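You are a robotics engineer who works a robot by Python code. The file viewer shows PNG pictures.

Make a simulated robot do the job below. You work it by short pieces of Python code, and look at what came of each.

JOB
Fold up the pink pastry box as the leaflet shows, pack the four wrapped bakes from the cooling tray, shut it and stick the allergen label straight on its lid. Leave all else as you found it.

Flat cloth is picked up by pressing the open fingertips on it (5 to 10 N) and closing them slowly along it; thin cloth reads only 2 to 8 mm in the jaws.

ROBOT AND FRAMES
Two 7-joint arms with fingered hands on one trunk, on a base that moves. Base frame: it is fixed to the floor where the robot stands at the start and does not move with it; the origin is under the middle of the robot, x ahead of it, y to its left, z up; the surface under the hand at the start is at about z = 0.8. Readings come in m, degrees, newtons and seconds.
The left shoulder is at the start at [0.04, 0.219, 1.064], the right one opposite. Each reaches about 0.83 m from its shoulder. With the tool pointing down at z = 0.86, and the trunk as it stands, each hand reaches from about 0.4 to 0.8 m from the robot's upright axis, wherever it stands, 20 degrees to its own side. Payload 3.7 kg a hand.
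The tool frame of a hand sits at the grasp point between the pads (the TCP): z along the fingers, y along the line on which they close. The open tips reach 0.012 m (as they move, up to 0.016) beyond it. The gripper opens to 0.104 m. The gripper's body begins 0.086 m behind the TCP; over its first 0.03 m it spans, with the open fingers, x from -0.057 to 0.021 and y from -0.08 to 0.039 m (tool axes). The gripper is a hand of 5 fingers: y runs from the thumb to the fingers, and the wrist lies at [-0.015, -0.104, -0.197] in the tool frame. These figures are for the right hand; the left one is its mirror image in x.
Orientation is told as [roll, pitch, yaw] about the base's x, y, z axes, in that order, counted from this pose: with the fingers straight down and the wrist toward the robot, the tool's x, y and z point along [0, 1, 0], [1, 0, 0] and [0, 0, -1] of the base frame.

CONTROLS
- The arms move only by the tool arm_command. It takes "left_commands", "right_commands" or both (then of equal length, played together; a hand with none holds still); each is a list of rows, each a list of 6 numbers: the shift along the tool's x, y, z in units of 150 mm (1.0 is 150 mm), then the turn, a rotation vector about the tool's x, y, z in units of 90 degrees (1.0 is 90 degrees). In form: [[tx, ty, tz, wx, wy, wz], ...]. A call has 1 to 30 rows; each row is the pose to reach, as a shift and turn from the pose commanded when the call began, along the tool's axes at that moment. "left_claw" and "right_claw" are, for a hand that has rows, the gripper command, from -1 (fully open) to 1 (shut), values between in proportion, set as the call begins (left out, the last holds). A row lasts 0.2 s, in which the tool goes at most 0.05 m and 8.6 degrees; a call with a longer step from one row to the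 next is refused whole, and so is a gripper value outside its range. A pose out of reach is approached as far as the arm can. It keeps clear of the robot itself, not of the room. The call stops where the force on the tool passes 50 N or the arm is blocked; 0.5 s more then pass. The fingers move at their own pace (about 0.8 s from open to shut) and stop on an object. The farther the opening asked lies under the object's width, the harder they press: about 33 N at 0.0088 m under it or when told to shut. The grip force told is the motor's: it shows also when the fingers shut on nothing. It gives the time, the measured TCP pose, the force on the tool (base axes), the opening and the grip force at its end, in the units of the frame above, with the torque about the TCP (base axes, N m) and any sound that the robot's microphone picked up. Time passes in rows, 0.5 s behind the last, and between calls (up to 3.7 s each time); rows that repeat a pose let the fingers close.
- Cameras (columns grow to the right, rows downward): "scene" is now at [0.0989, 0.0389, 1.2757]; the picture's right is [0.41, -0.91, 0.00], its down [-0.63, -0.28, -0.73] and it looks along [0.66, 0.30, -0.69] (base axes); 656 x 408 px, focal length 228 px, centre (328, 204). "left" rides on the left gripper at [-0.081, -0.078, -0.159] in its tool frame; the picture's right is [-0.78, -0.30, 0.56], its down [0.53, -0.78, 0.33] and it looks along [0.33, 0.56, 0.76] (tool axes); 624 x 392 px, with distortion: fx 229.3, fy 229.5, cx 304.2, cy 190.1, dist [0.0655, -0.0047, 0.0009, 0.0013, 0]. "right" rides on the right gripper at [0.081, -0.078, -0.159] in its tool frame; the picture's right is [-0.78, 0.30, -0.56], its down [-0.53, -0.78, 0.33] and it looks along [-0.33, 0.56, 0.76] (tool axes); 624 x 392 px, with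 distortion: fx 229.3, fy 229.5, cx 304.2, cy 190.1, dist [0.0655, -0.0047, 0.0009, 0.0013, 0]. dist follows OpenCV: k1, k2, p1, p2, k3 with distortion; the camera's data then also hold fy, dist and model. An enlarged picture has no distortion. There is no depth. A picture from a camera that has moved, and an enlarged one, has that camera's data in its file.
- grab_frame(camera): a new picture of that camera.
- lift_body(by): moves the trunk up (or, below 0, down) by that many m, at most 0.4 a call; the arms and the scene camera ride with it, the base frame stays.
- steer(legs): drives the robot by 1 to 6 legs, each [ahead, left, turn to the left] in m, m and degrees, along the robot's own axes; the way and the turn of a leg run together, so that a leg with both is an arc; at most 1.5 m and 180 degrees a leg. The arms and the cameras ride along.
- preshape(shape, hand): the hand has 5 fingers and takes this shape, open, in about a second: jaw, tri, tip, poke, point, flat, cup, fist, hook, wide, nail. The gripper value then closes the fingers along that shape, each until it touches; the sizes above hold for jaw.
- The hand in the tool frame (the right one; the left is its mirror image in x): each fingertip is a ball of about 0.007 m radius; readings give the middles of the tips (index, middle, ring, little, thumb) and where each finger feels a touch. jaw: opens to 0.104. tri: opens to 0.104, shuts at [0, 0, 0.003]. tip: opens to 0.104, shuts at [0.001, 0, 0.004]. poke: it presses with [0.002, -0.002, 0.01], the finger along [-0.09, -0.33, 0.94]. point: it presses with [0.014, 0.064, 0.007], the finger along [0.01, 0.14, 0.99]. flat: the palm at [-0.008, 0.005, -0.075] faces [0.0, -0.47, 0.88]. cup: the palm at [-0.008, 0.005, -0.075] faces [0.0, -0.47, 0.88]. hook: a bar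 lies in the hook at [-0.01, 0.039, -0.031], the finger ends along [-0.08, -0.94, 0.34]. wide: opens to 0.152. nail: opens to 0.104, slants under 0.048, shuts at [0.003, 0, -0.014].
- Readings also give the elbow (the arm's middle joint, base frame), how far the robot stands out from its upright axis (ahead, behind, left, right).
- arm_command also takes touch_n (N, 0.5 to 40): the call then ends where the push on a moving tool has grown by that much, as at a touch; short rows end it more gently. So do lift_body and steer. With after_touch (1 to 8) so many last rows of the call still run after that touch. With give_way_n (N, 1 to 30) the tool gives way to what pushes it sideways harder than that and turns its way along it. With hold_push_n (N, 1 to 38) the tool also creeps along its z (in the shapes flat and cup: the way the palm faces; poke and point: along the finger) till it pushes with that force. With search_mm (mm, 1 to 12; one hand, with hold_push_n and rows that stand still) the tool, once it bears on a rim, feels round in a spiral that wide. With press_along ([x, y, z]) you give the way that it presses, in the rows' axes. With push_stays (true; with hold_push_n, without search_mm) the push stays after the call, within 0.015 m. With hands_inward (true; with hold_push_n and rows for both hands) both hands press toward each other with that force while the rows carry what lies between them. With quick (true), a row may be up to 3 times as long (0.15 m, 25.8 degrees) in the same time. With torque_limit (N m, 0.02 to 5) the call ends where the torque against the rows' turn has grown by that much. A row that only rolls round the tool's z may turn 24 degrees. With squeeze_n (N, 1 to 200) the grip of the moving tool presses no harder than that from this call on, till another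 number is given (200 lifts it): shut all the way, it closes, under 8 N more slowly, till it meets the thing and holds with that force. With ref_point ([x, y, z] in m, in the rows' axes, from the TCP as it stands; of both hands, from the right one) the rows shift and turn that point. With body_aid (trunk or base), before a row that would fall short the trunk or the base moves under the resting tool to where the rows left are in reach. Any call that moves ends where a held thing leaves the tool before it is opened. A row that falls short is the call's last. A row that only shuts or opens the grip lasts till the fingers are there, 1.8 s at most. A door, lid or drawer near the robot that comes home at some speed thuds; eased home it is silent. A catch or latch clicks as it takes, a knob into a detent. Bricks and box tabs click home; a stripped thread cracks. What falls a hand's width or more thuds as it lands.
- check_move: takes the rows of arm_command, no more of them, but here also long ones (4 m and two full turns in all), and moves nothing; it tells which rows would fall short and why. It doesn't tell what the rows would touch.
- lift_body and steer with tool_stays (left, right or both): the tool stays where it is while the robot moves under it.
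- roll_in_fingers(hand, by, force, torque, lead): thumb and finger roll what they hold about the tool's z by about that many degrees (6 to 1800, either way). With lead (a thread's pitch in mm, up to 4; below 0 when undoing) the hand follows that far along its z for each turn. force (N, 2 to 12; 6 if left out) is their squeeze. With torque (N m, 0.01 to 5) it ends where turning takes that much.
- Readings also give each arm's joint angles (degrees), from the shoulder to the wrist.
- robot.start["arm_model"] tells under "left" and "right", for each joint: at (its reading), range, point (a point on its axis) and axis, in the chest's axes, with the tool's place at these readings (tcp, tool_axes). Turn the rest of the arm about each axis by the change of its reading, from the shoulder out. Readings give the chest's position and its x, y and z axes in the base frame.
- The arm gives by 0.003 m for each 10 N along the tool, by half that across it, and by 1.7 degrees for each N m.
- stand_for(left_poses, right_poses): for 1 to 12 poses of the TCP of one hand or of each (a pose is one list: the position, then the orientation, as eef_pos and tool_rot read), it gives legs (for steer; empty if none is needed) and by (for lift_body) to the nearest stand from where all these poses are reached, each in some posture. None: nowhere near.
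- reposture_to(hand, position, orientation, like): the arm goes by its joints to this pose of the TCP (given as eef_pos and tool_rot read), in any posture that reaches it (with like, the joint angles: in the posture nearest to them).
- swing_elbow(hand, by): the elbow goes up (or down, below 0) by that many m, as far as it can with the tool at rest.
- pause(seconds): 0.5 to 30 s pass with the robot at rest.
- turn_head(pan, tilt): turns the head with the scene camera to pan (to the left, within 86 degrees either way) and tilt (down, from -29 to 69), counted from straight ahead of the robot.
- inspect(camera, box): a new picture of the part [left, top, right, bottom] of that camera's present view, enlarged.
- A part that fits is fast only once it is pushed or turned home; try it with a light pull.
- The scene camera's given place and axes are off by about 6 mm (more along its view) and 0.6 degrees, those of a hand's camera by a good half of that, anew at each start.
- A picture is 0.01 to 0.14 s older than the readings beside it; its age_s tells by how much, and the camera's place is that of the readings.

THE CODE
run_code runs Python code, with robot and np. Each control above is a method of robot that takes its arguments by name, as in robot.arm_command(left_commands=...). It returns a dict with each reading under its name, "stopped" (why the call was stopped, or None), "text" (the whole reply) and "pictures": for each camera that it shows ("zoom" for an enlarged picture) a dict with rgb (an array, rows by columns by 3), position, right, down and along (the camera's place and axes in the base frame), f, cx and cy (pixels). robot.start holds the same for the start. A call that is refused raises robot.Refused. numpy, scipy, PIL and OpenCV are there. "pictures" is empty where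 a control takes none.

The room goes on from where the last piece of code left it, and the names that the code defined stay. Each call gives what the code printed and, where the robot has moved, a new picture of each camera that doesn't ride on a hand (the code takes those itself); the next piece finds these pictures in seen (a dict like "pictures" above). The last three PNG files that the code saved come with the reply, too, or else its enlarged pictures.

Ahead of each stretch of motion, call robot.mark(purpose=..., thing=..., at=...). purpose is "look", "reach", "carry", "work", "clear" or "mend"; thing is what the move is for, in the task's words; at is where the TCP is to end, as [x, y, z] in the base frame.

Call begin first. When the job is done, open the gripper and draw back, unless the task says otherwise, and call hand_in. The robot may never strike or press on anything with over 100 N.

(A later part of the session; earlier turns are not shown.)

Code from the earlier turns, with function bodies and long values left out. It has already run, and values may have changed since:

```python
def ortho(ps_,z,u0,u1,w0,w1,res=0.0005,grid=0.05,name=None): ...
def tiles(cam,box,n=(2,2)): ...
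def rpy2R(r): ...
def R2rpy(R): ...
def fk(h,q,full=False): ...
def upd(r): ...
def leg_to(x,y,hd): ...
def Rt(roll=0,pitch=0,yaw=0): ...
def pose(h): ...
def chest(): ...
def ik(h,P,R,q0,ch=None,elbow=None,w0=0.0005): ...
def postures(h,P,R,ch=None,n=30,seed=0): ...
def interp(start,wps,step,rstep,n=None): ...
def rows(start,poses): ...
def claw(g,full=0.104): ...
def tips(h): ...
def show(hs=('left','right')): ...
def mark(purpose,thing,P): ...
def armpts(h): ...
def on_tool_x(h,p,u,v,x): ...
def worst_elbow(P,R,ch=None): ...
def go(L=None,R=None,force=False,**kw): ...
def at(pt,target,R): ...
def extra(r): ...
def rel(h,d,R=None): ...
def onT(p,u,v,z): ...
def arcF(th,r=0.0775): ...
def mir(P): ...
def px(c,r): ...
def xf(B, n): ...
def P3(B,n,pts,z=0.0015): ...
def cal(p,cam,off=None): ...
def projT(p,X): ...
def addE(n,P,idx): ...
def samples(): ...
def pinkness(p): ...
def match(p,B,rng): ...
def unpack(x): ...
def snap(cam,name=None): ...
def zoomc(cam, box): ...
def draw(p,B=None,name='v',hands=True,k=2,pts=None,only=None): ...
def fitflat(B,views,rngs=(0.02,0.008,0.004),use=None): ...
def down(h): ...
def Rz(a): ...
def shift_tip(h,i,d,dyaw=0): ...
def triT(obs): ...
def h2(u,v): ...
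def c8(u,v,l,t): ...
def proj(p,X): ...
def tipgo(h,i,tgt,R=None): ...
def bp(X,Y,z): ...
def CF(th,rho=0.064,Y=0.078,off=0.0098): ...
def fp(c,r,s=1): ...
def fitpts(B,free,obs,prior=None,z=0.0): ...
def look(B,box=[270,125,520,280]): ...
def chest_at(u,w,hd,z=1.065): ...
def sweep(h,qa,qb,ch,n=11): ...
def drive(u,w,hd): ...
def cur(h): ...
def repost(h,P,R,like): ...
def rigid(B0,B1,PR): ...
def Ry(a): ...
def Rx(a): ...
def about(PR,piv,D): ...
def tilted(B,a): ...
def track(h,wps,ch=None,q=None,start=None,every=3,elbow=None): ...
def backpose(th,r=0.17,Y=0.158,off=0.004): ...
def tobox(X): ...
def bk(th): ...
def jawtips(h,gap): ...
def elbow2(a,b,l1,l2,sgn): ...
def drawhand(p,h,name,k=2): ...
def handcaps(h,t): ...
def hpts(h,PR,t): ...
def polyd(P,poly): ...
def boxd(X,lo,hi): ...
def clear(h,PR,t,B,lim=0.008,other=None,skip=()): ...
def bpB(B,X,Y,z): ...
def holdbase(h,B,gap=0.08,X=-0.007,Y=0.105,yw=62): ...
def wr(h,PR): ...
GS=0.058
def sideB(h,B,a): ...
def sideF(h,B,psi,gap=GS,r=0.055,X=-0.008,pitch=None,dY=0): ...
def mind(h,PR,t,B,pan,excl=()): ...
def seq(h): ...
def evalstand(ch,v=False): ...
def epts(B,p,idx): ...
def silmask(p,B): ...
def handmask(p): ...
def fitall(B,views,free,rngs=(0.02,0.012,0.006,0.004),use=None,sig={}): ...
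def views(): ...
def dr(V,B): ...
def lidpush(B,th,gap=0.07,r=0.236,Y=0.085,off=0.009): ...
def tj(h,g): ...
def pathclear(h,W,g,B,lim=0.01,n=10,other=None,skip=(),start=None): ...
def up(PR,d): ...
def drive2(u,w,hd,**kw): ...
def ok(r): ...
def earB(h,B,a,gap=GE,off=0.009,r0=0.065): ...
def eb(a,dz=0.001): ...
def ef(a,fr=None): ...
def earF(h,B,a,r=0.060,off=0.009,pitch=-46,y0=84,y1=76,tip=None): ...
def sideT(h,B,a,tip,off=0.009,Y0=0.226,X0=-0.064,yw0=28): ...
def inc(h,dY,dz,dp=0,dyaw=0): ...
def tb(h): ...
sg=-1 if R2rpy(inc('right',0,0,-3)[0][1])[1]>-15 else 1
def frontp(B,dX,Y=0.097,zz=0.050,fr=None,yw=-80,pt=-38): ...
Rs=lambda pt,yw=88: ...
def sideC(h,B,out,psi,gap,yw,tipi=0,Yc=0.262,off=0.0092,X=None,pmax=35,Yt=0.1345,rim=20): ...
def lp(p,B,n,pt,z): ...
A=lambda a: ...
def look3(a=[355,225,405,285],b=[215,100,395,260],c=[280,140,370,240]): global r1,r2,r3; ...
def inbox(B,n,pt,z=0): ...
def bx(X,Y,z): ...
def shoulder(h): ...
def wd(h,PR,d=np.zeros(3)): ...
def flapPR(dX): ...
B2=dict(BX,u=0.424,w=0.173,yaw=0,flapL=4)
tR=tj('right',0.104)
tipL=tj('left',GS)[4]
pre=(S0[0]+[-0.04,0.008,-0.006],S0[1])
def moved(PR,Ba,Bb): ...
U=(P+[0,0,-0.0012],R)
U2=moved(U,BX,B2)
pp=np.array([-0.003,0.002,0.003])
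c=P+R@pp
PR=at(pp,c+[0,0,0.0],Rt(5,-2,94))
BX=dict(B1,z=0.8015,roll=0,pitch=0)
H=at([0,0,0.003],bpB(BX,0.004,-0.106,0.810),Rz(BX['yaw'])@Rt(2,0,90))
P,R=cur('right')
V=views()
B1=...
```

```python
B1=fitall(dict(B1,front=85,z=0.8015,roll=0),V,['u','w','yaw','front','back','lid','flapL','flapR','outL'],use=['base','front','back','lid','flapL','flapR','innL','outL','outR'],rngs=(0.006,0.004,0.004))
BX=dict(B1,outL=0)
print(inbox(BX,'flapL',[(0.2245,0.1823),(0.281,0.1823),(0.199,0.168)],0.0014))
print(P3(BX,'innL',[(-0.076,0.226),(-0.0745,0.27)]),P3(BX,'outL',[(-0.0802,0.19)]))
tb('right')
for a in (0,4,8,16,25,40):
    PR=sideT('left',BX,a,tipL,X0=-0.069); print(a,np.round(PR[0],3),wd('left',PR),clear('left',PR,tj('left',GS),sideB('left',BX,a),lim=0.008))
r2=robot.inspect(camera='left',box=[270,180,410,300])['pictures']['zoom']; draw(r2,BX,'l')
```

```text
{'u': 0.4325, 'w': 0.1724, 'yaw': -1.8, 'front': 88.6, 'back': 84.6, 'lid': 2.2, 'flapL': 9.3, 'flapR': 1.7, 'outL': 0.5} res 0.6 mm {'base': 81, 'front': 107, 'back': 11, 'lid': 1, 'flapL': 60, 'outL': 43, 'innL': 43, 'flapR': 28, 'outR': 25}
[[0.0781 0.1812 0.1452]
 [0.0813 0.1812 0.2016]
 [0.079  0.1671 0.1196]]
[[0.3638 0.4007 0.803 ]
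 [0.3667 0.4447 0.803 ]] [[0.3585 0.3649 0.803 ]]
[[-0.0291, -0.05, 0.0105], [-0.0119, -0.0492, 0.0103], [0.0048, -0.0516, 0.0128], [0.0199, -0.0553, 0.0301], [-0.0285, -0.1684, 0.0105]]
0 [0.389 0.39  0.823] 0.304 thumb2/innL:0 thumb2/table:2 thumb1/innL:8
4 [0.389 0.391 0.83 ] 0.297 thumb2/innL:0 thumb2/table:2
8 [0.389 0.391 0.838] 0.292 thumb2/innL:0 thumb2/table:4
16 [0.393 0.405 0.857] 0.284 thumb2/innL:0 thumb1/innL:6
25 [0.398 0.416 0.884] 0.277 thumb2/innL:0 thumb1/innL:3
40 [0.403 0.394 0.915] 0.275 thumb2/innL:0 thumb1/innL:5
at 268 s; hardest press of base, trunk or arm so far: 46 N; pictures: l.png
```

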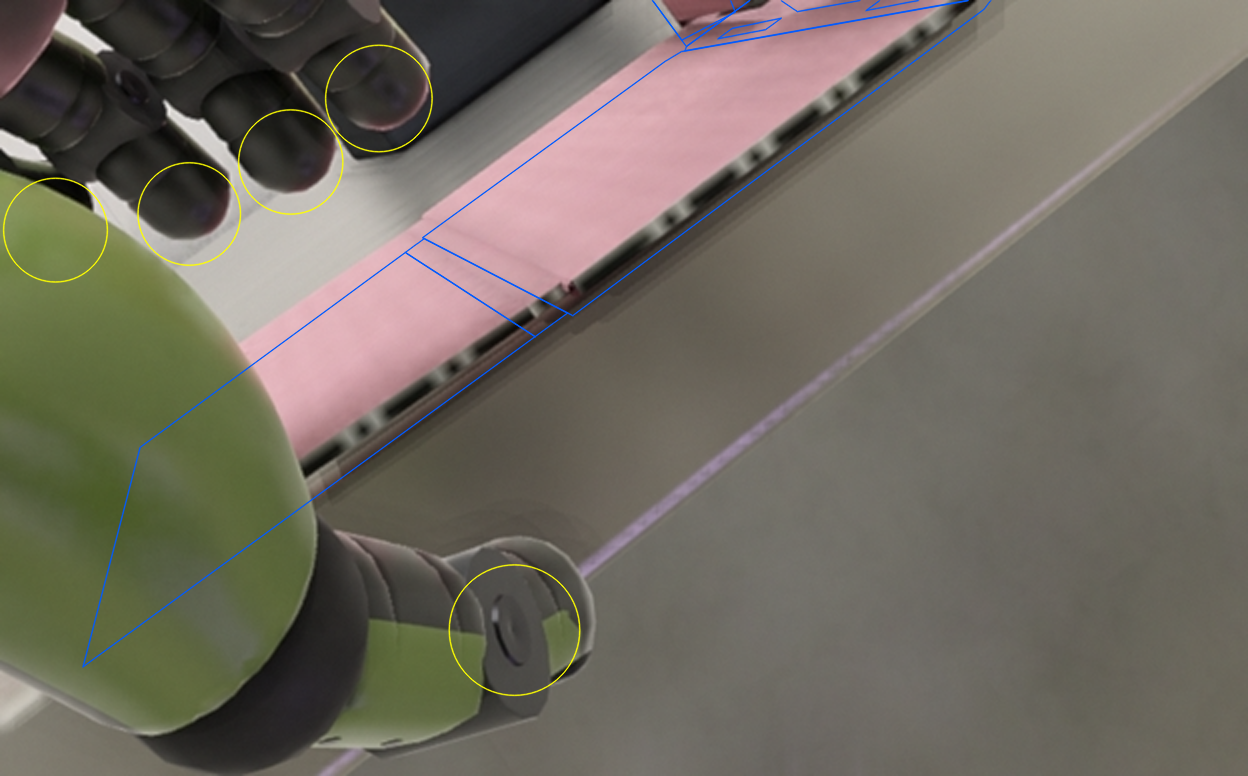

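```python
P,R=cur('right'); pp=np.array([-0.011,0.059,0.004])
mark('work','floor of the box held down',P)
r=ok(go(R=[at(pp,P+R@pp,R@Rx(1.8*sg))],hold=3,hold_push_n=28,press_along=down('right'),push_stays=True))
S0=sideT('left',BX,0,tipL,X0=-0.0695)
W=[up(S0,[-0.015,0.003,-0.005]),up(S0,-0.003)]+[sideT('left',BX,a,tipL,X0=-0.0695) for a in (4,8,14)]
mark('work','left side wall of the box',W[-1][0])
r=ok(go(L=W,step=0.012))
show(['right'])
V=views(); dr(V,sideB('left',BX,14))
```

```text
stopped: None {'left_mean force': [0.06, 0.04, -0.16], 'right_mean force': [-0.09, -0.75, 21.62], 'right_still pressing with': 28, 'right_touch': [None, [-0.0118, 0.0622, 0.01], None, None, None]}
right P [0.4041 0.0673 0.8127] rpy [ 0.6 -1.6 85.7] F [-1.7 -2.4 25.9] T [ 1.53 -0.41  0.02] gap 0.0947 ff 0.1 el [ 0.14 -0.14  0.96] q [ 38  42 -39  95  88 -84 -61]
stopped: None {'left_touch': [None, None, None, None, [-0.0006, -0.0326, -0.0076]], 'right_still pressing with': 28, 'right_touch': [None, [-0.0121, 0.061, 0.011], None, None, None]}
left P [0.3913 0.4001 0.8537] rpy [  0.5 -53.  -33.6] F [-0.3  0.1 -0.9] T [-0.03 -0.01 -0.02] gap 0.0566 ff 0.1 el [0.19 0.79 1.02] q [ 25  70 -88 132 102  57 -61]
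right P [0.4042 0.0652 0.8129] rpy [ 0.6 -2.  85.9] F [-2.2 -4.1 28.2] T [ 1.69 -0.4   0.06] gap 0.0955 ff 0.0 el [ 0.14 -0.14  0.96] q [ 38  42 -38  95  89 -84 -61]
at 272 s; hardest press of base, trunk or arm so far: 46 N; pictures: scene, a.png, l.png, r.png
```

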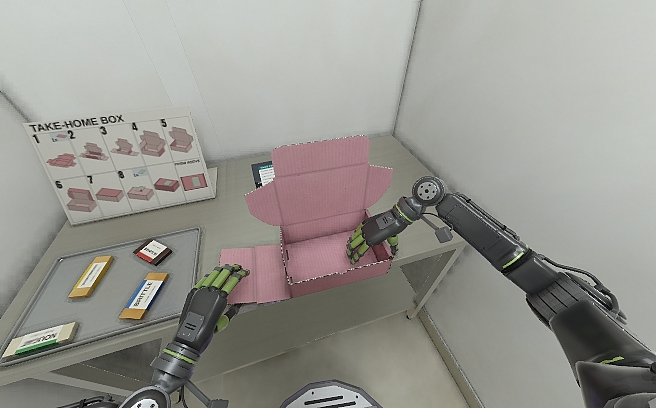

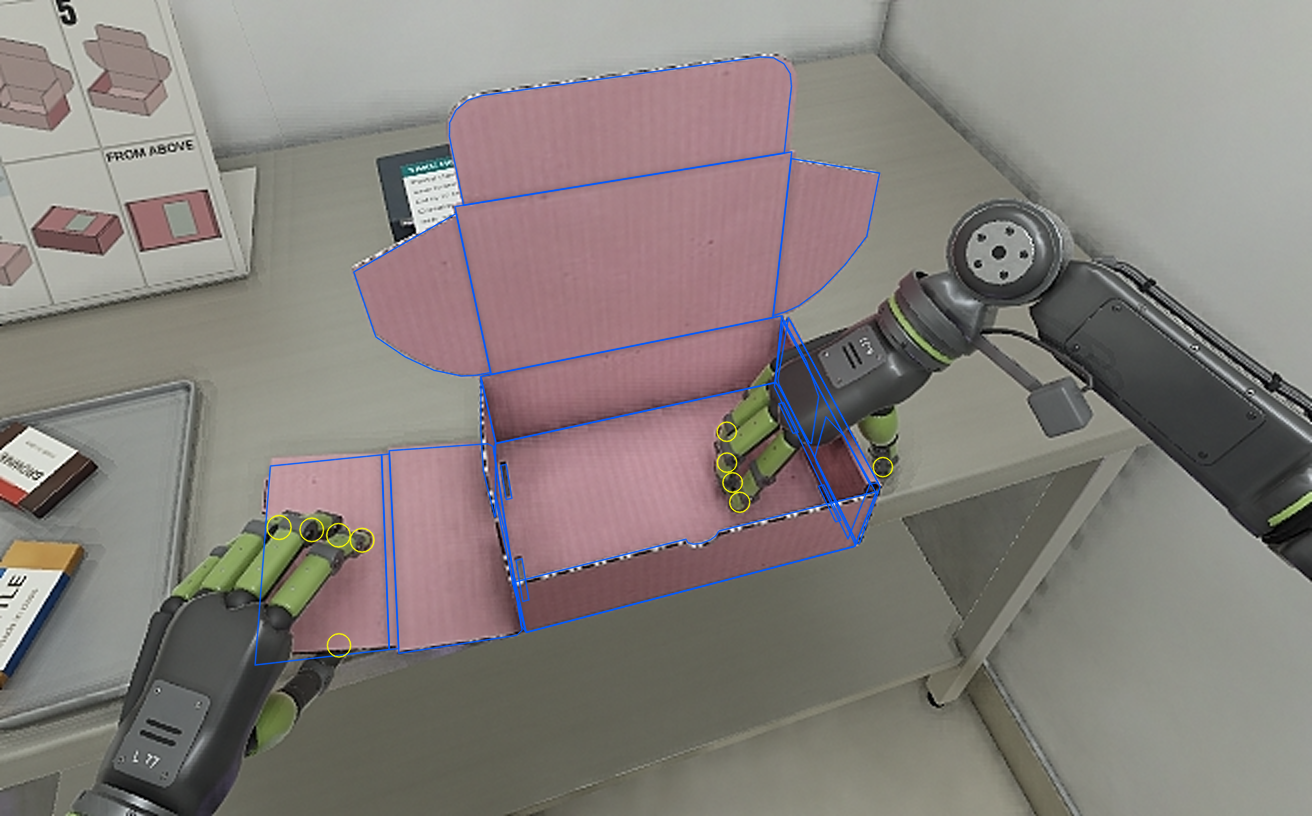

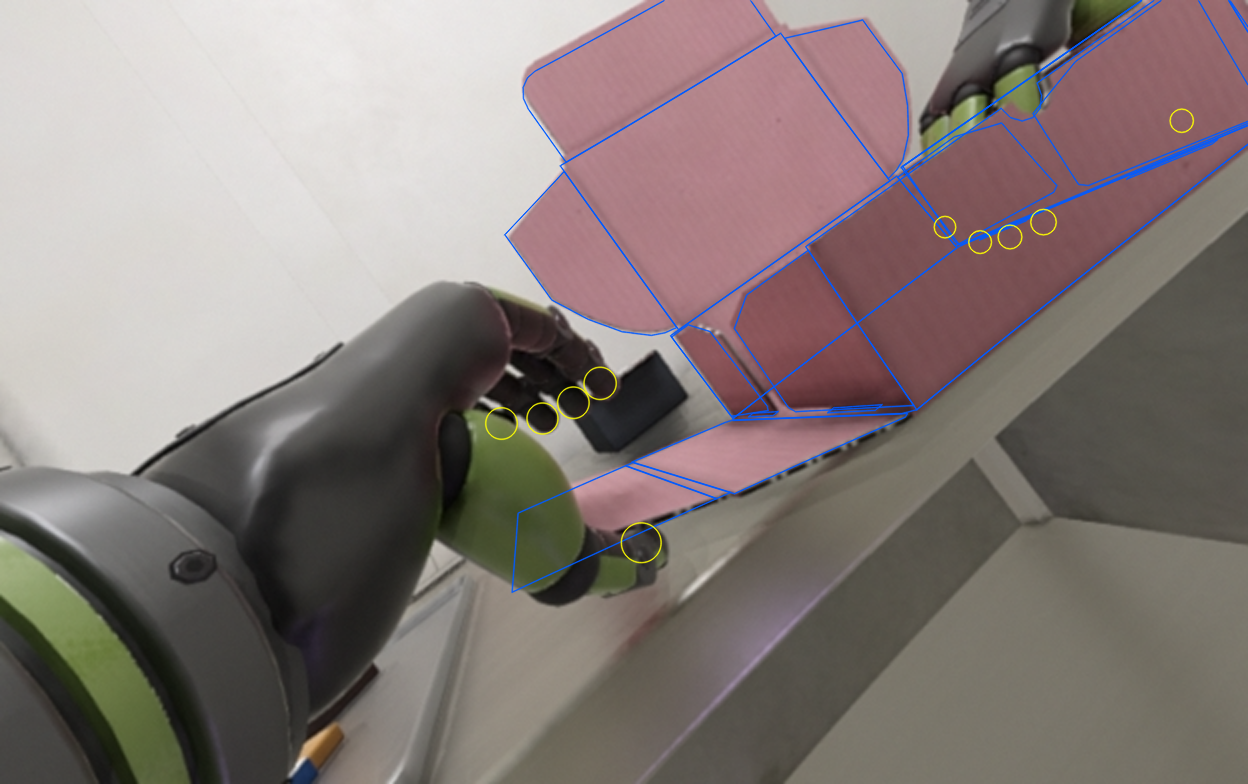

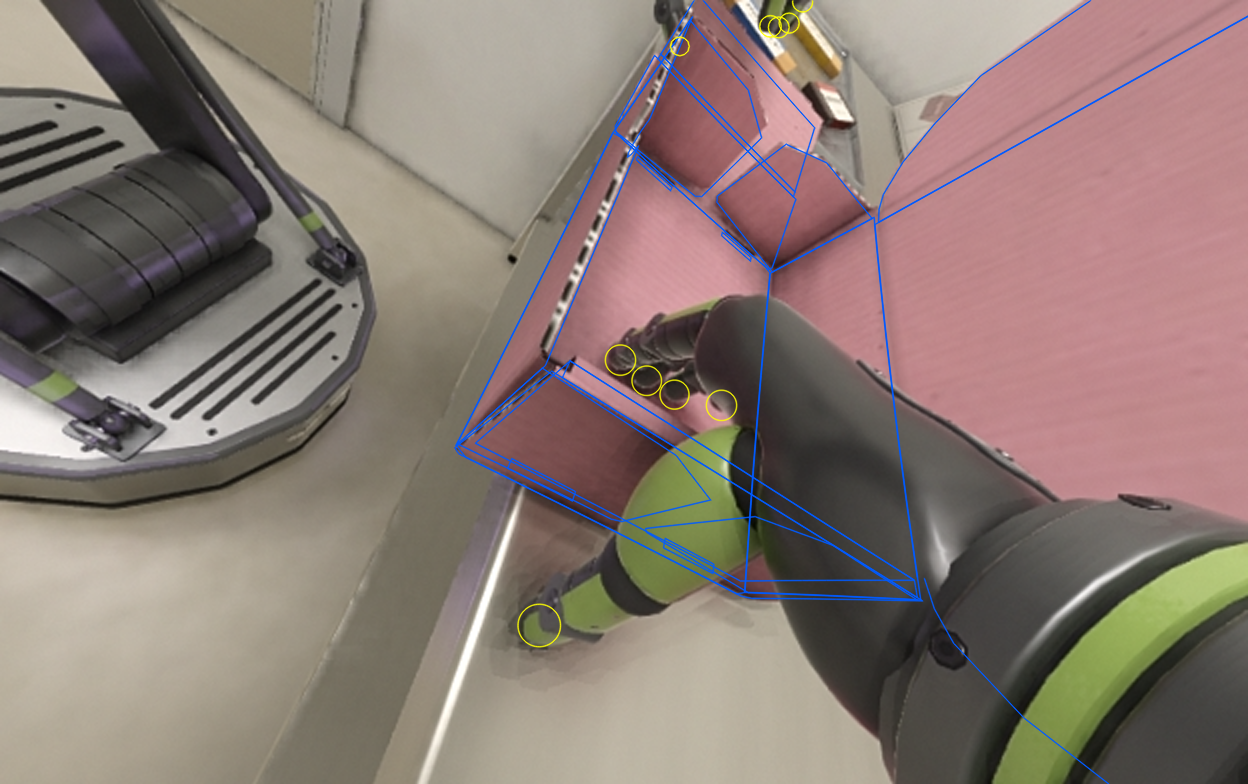

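```python
W=[sideT('left',BX,a,tipL,X0=-0.0695) for a in (20,25,33,40,48,56)]
mark('work','left side wall of the box',W[-1][0])
r=ok(go(L=W,step=0.02))
V=views()
B1=fitall(dict(BX,outL=52,rimL=3,innL=6),V,['u','w','yaw','outL','innL','back','lid','flapL'],use=['base','front','back','lid','flapL','flapR','innL','outL','outR'],rngs=(0.012,0.006,0.004))
print(inbox(B1,'flapL',[(0.2245,0.1823),(0.281,0.1823),(0.199,0.168)],0.0014))
dr(V,B1)
```

```text
stopped: None {'left_touch': [None, None, None, None, [-0.0029, -0.0311, 0.0045]], 'right_still pressing with': 28, 'right_touch': [None, [-0.0119, 0.0622, 0.0108], None, None, None]}
left P [0.4062 0.3641 0.9417] rpy [ -0.2 -47.2 -64.4] F [-0.   1.3 -0.2] T [-0.01  0.01  0.  ] gap 0.058 ff 0.0 el [0.2  0.81 1.09] q [ 48  80 -79 132  68  11  -5]
{'u': 0.4325, 'w': 0.1724, 'yaw': -1.8, 'outL': 49.2, 'innL': 11.0, 'back': 85.2, 'lid': 1.8, 'flapL': 7.1} res 0.8 mm {'base': 106, 'front': 113, 'back': 2, 'lid': 1, 'flapL': 37, 'outL': 36, 'innL': 26, 'flapR': 48, 'outR': 31}
[[0.0795 0.1816 0.1451]
 [0.0824 0.1816 0.2015]
 [0.0799 0.1674 0.1195]]
at 274 s; hardest press of base, trunk or arm so far: 46 N; pictures: scene, a.png, l.png, r.png
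```

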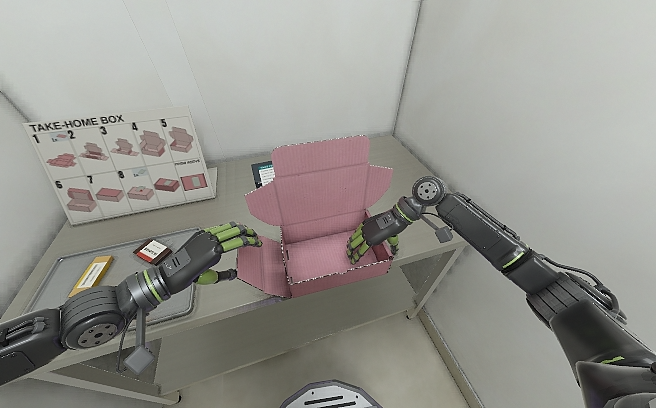

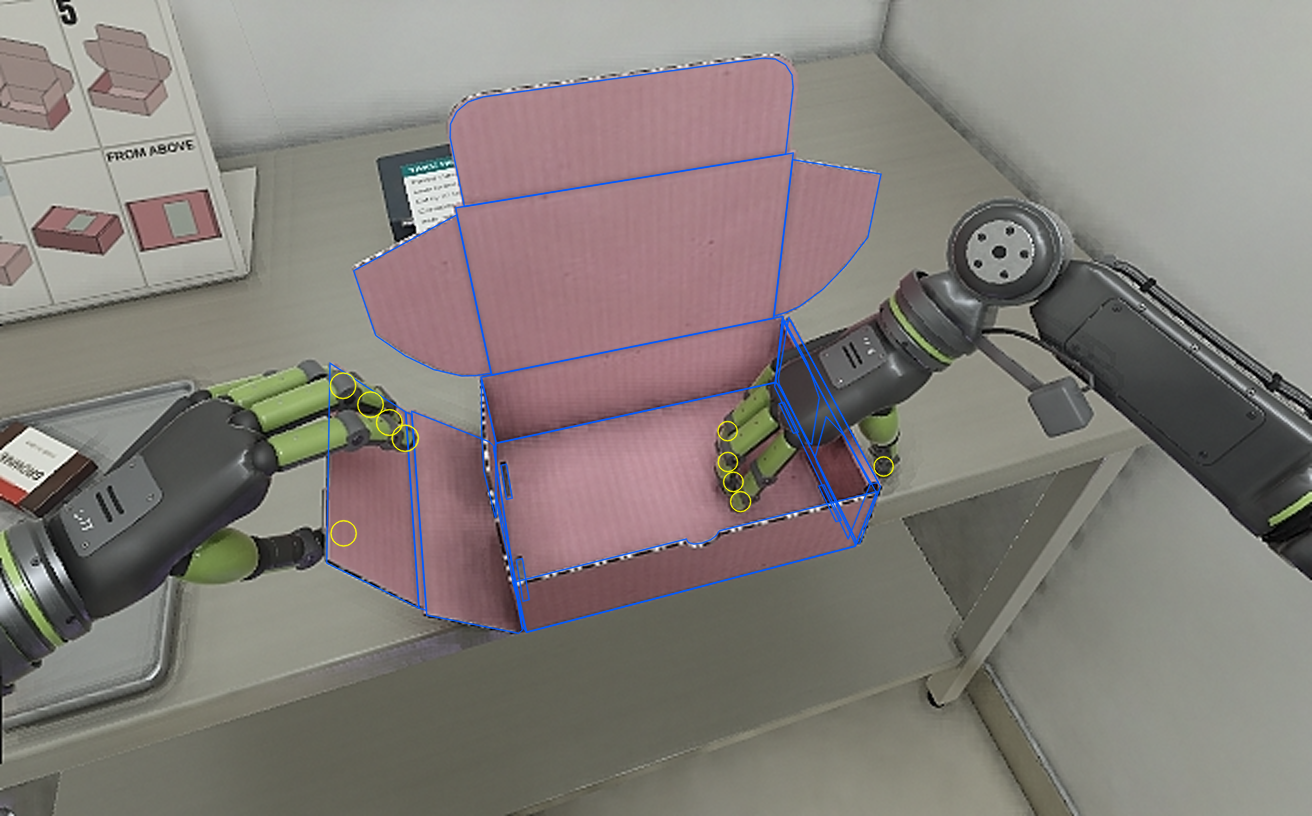

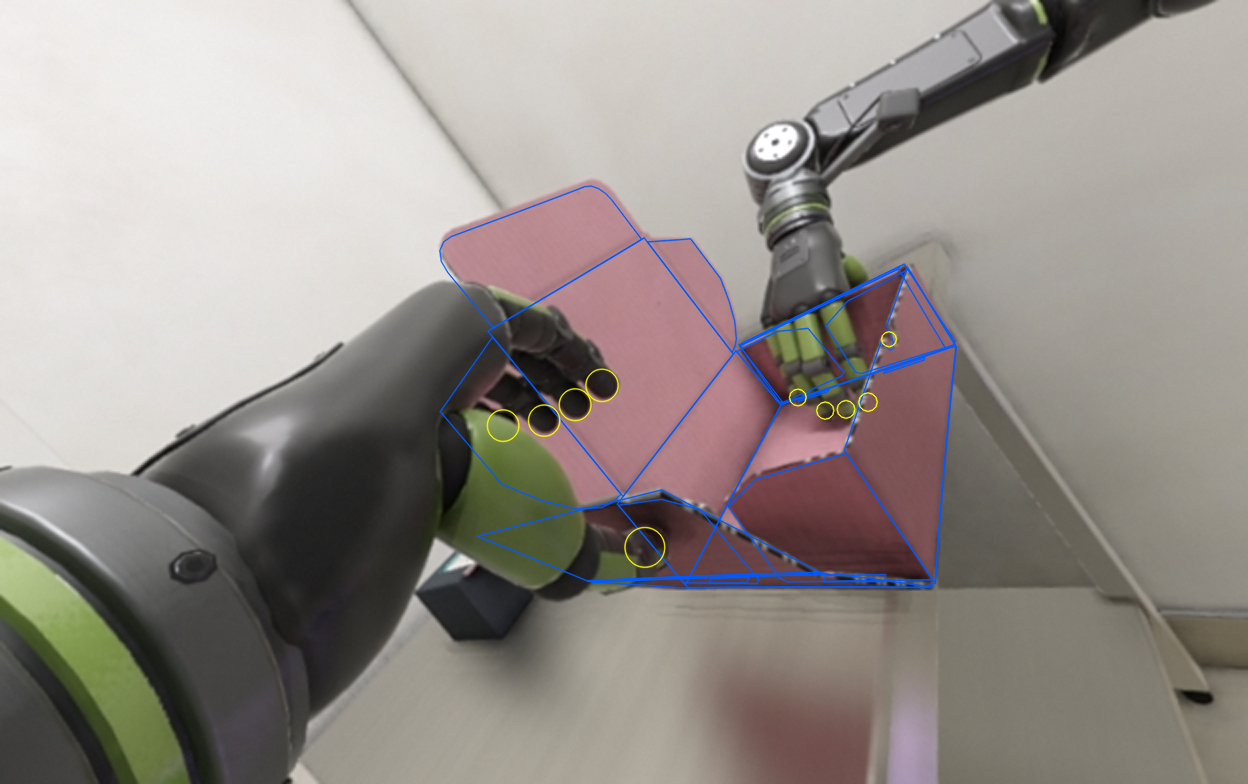

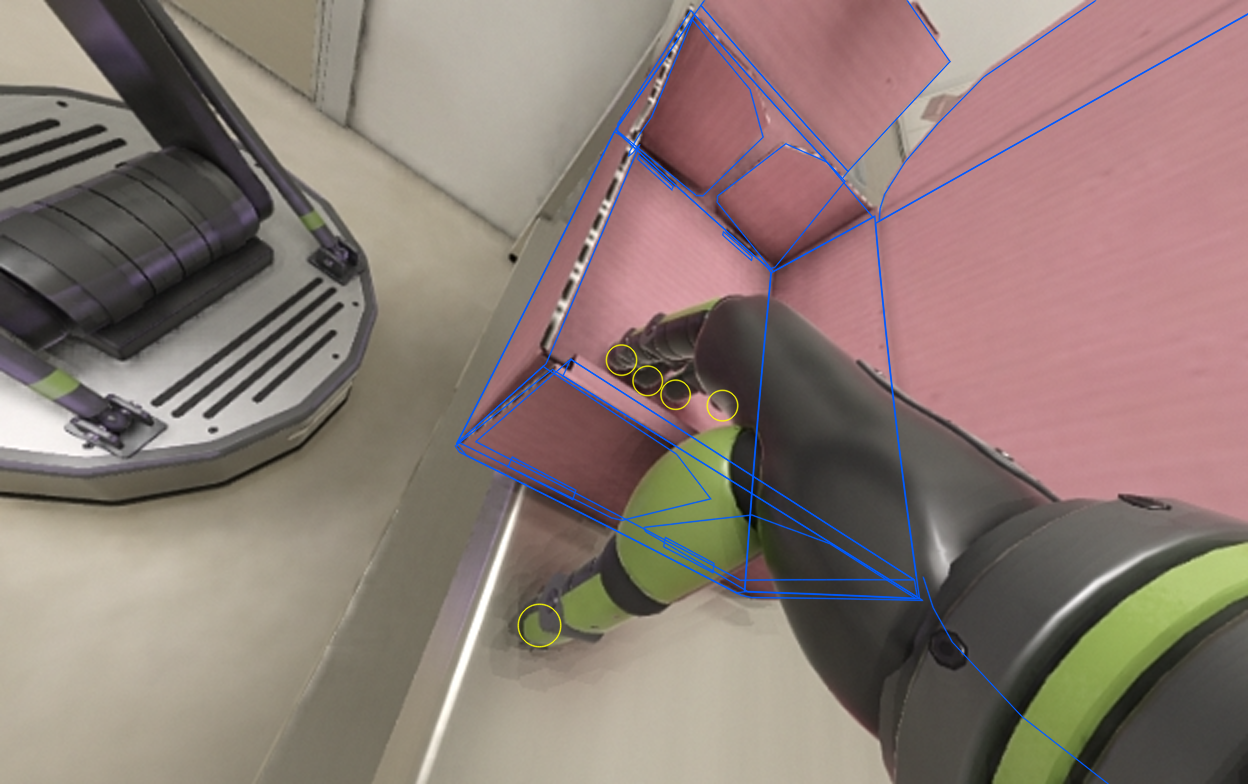

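```python
BX.update(back=85.2,lid=1.8,flapL=7.1,front=85.8)
W=[sideT('left',BX,a,tipL) for a in (64,72,80,88,100,115,130)]
pathclear('left',W,GS,dict(BX,outL=0),lim=0.01,n=10,skip=('outL','innL','rimL'),other=('right',cur('right'),tR))
mark('work','left side wall of the box',W[-1][0])
r=ok(go(L=W,step=0.018))
V=views()
B1=fitall(dict(BX,outL=78,rimL=20,innL=45),V,['outL','rimL','innL'],use=['innL','outL'],rngs=(0.02,0.012,0.006,0.004))
dr(V,B1)
```

```text
stopped: None {'left_touch': [None, None, None, None, [-0.0034, -0.0426, 0.0118]], 'right_still pressing with': 28, 'right_touch': [None, [-0.0118, 0.0624, 0.0107], None, None, None]}
left P [0.4087 0.2441 0.9653] rpy [ -0.2 -43.5 -79.6] F [-1.3  1.5 -0.4] T [0.09 0.   0.01] gap 0.0598 ff 0.2 el [0.32 0.73 1.1 ] q [ 77  56 -98 124  48   1  26]
{'outL': 87.9, 'rimL': 28.4, 'innL': 9.1} res 0.4 mm {'outL': 25, 'innL': 17}
at 277 s; hardest press of base, trunk or arm so far: 46 N; pictures: scene, a.png, l.png, r.png
```

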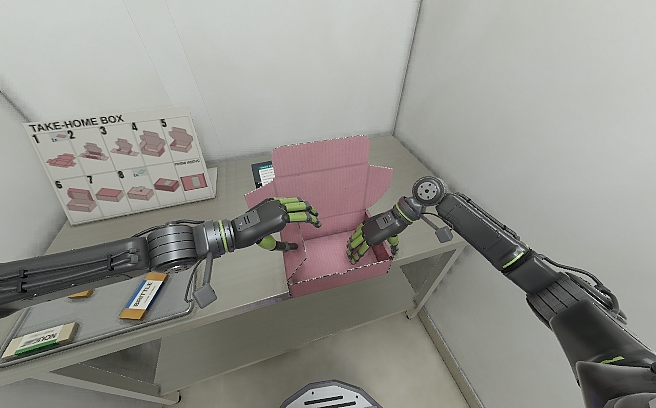

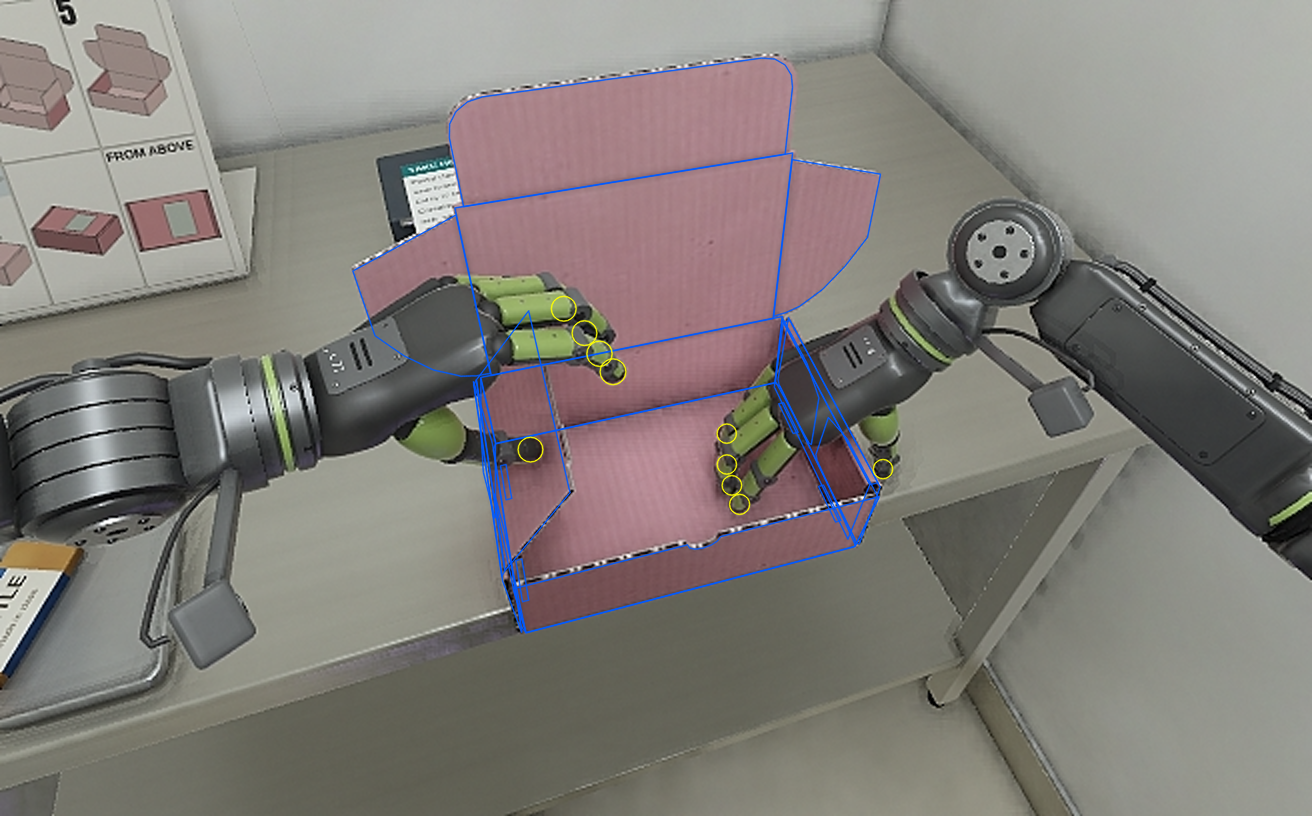

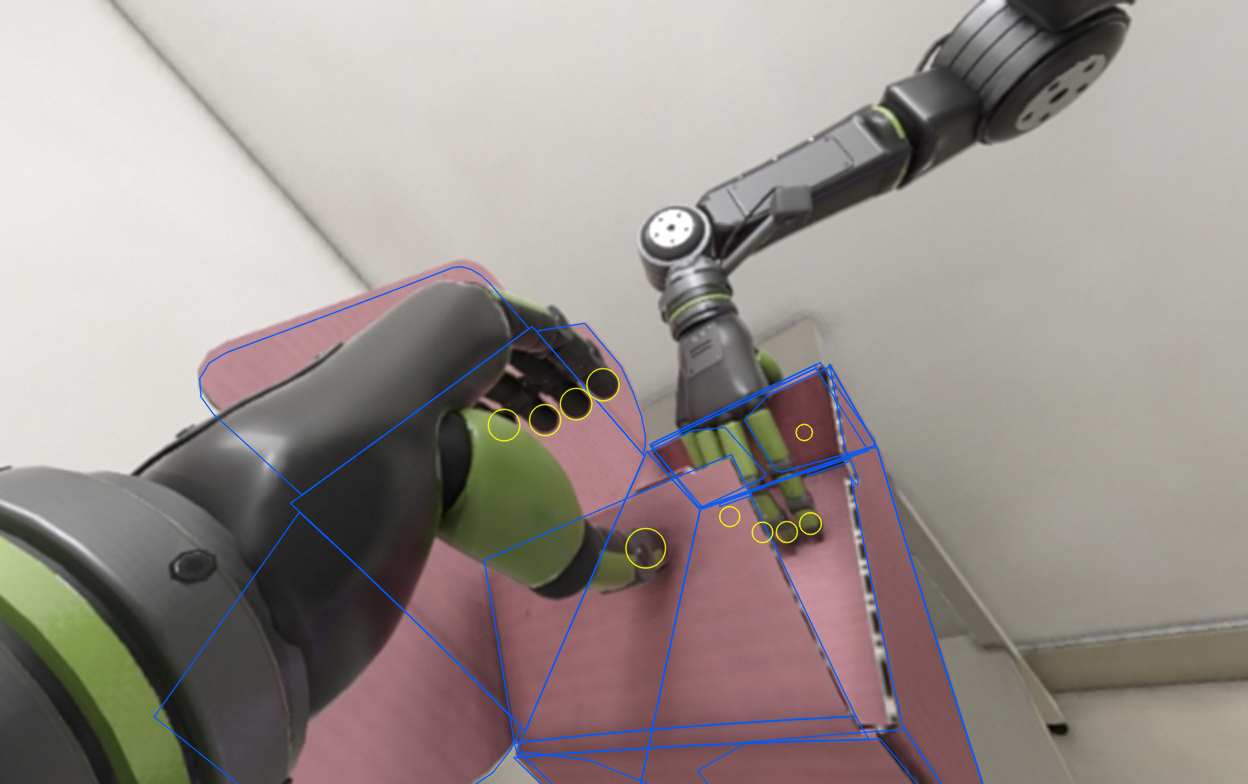

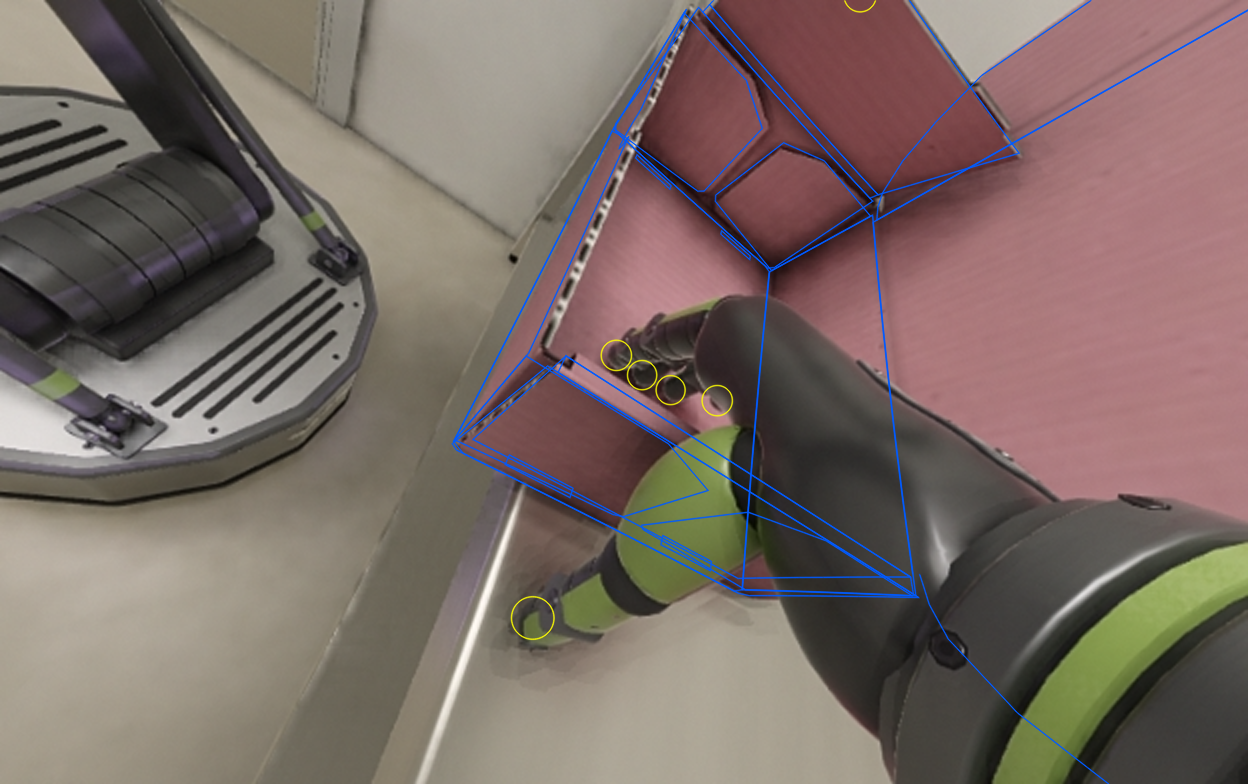

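```python
def pb(psi,out=88): return dict(BX,outL=out,rimL=0.42*psi,innL=0.58*psi)
def onInn(psi,d,i,gap,pt,yw,X=-0.028,off=0.009,out=88):
    c=P3(pb(psi,out),'innL',(X,0.209+d),-off)[0]; return at(tj('left',gap)[i],c,Rz(BX['yaw'])@Rt(0,pt,yw))
def rep(PR,gap,b,h='left'):
    t=tj(h,gap)@PR[1].T+PR[0]; R_,t_=xf(b,'innL'); q=(t-t_)@R_; Rb,tb_=xf(b,'base'); z=(t-tb_)@Rb
    print(np.round(PR[0],3),np.round(R2rpy(PR[1])),'d',np.round((q[:,1]-0.209)*1000),'h',np.round(-q[:,2]*1000),'thumb',np.round(z[4],3),wd(h,PR),clear(h,PR,tj(h,gap),b,lim=0.006,skip=('innL',),other=('right',cur('right'),tR)))
rep(cur('left'),0.058,B1)
A1=[onInn(50,0.052,4,0.058,-44,-80),onInn(62,0.048,4,0.058,-44,-83)]
A2=[onInn(66,0.046,4,0.004,-42,-84)]
A3=[onInn(70,0.061,0,0.004,-10,-87,X=-0.03)]
A4=[onInn(72,0.058,0,0.064,-9,-87,X=-0.03)]
for PR,g,ps in((A1[0],0.058,50),(A1[1],0.058,62),(A2[0],0.004,66),(A3[0],0.004,70),(A4[0],0.064,72)): rep(PR,g,pb(ps))
for ps,g in((80,0.064),(92,0.064),(105,0.064),(118,0.06)):
    PR,b,th,pt=sideC('left',BX,90,ps,g,88,Yc=0.267,X=-0.03,rim=0.42*ps); print(ps,th,pt); rep(PR,g,b)
track('left',A1+A2+A3+A4+[PR],every=4)
```

```text
[0.409 0.244 0.965] [ -0. -44. -80.] d [130. 128. 127. 128.  58.] h [-8. -6.  1. 19.  7.] thumb [-0.031  0.095  0.137] 0.325 
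[0.411 0.24  0.956] [  0. -44. -82.] d [125. 123. 122. 119.  52.] h [10. 12. 18. 35.  9.] thumb [-0.028  0.092  0.127] 0.339 
[0.41  0.235 0.946] [  0. -44. -85.] d [119. 118. 116. 110.  48.] h [26. 26. 31. 47.  9.] thumb [-0.028  0.087  0.117] 0.351 
[0.408 0.254 0.924] [  0. -42. -86.] d [65. 63. 62. 59. 46.] h [13. 14. 19. 32.  9.] thumb [-0.028  0.086  0.113] 0.356 
[0.411 0.253 0.92 ] [  0. -10. -89.] d [61. 60. 61. 65. 42.] h [ 9.  9. 13. 25. 14.] thumb [-0.025  0.089  0.114] 0.363 
[0.41  0.285 0.912] [ -0.  -9. -89.] d [ 58.  57.  58.  59. -20.] h [ 9.  9. 13. 29. 25.] thumb [-0.028  0.15   0.102] 0.355 
80 [-0.026  0.135  0.067] 28.5
[0.411 0.274 0.89 ] [  0. -28. -90.] d [ 58.  58.  57.  50. -17.] h [  9.   9.  13.  28. -15.] thumb [-0.026  0.135  0.067] 0.368 thumb2/earFL:2 thumb2/outL:2
92 [-0.027  0.135  0.062] 23.0
[0.41  0.272 0.881] [  0. -23. -90.] d [ 58.  58.  56.  48. -14.] h [  9.   9.  13.  27. -23.] thumb [-0.027  0.135  0.062] 0.368 thumb2/earFL:2 thumb2/outL:2
105 [-0.027  0.135  0.049] 22.0
[0.41  0.272 0.868] [  0. -22. -90.] d [58. 58. 56. 44. -6.] h [  9.   9.  12.  24. -38.] thumb [-0.027  0.135  0.049] 0.372 thumb2/earFL:2 thumb2/outL:2
118 [-0.026  0.135  0.04 ] 19.5
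[0.41  0.273 0.857] [  0. -19. -90.] d [58. 58. 55. 42.  6.] h [  9.   9.  12.  22. -45.] thumb [-0.026  0.135  0.04 ] 0.374 thumb2/earFL:2 thumb2/outL:2
[  83   54 -106  119   45    9   29] err 0.000 0.0 el [0.32 0.72 1.11] wr [0.399 0.45  1.022] cam [0.309 0.394 1.013]
[  96   50 -122  117   39   13   37] err 0.000 0.0 el [0.34 0.71 1.15] wr [0.41  0.455 1.02 ] cam [0.317 0.406 1.005]
[ 116   36 -139  117   41    9   50] err 0.000 0.0 el [0.35 0.65 1.24] wr [0.418 0.422 1.068] cam [0.323 0.38  1.041]
[ 126   26 -147  116   26   11   73] err 0.000 0.0 el [0.35 0.6  1.3 ] wr [0.423 0.404 1.093] cam [0.327 0.371 1.06 ]
[ 109   38 -138  114   11    9   73] err 0.000 0.0 el [0.36 0.65 1.21] wr [0.424 0.432 1.03 ] cam [0.329 0.396 1.001]
[ 102   41 -133  112   10    9   69] err 0.000 0.0 el [0.36 0.66 1.18] wr [0.425 0.437 1.008] cam [0.329 0.399 0.981]
at 277 s; hardest press of base, trunk or arm so far: 46 N; pictures: none, as the robot has not moved
```

```python
r=go(L=A1+A2+A3,check=True,step=0.015)
mark('work','left inner panel of the box',A3[0][0])
r=ok(go(L=A1,step=0.012,quiet=True))
r=ok(go(L=A2,lg=0.004,step=0.016,quiet=True))
r=ok(go(L=A3,step=0.01,rstep=6))
V=views()
B1=fitall(pb(70),V,['outL','rimL','innL'],use=['innL','outL'],rngs=(0.012,0.006,0.004))
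dr(V,B1); rep(cur('left'),0.004,B1)
```

```text
8 every row is in reach
left fingertips at the last pose, as now bent (base frame): [[0.324, 0.325, 0.921], [0.34, 0.33, 0.921], [0.356, 0.336, 0.925], [0.369, 0.34, 0.937], [0.307, 0.395, 0.909]]
stopped: None {'left_touch': [None, None, None, None, [-0.0065, -0.0384, 0.0121]], 'right_still pressing with': 28, 'right_touch': [None, [-0.0121, 0.0623, 0.0109], None, None, None]}
stopped: None {'left_touch': [None, None, None, None, [-0.004, -0.0239, 0.0123]], 'right_still pressing with': 28, 'right_touch': [None, [-0.0119, 0.0622, 0.011], None, None, None]}
stopped: None {'left_touch': [[-0.0089, 0.0079, 0.0117], None, None, None, None], 'right_still pressing with': 28, 'right_touch': [None, [-0.0122, 0.062, 0.011], None, None, None]}
left P [0.4133 0.2536 0.9207] rpy [ -0.2  -9.9 -88.8] F [0.  1.1 1.4] T [-0.02  0.01  0.02] gap 0.0018 ff 0.1 el [0.35 0.59 1.3 ] q [ 126   23 -147  114   36   11   67]
{'outL': 87.7, 'rimL': 25.5, 'innL': 41.3} res 0.4 mm {'outL': 37, 'innL': 15}
[0.413 0.254 0.921] [ -0. -10. -89.] d [62. 61. 62. 67. 44.] h [ 6.  6. 10. 21. 12.] thumb [-0.022  0.09   0.115] 0.365
at 283 s; hardest press of base, trunk or arm so far: 46 N; pictures: scene, a.png, l.png, r.png
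```

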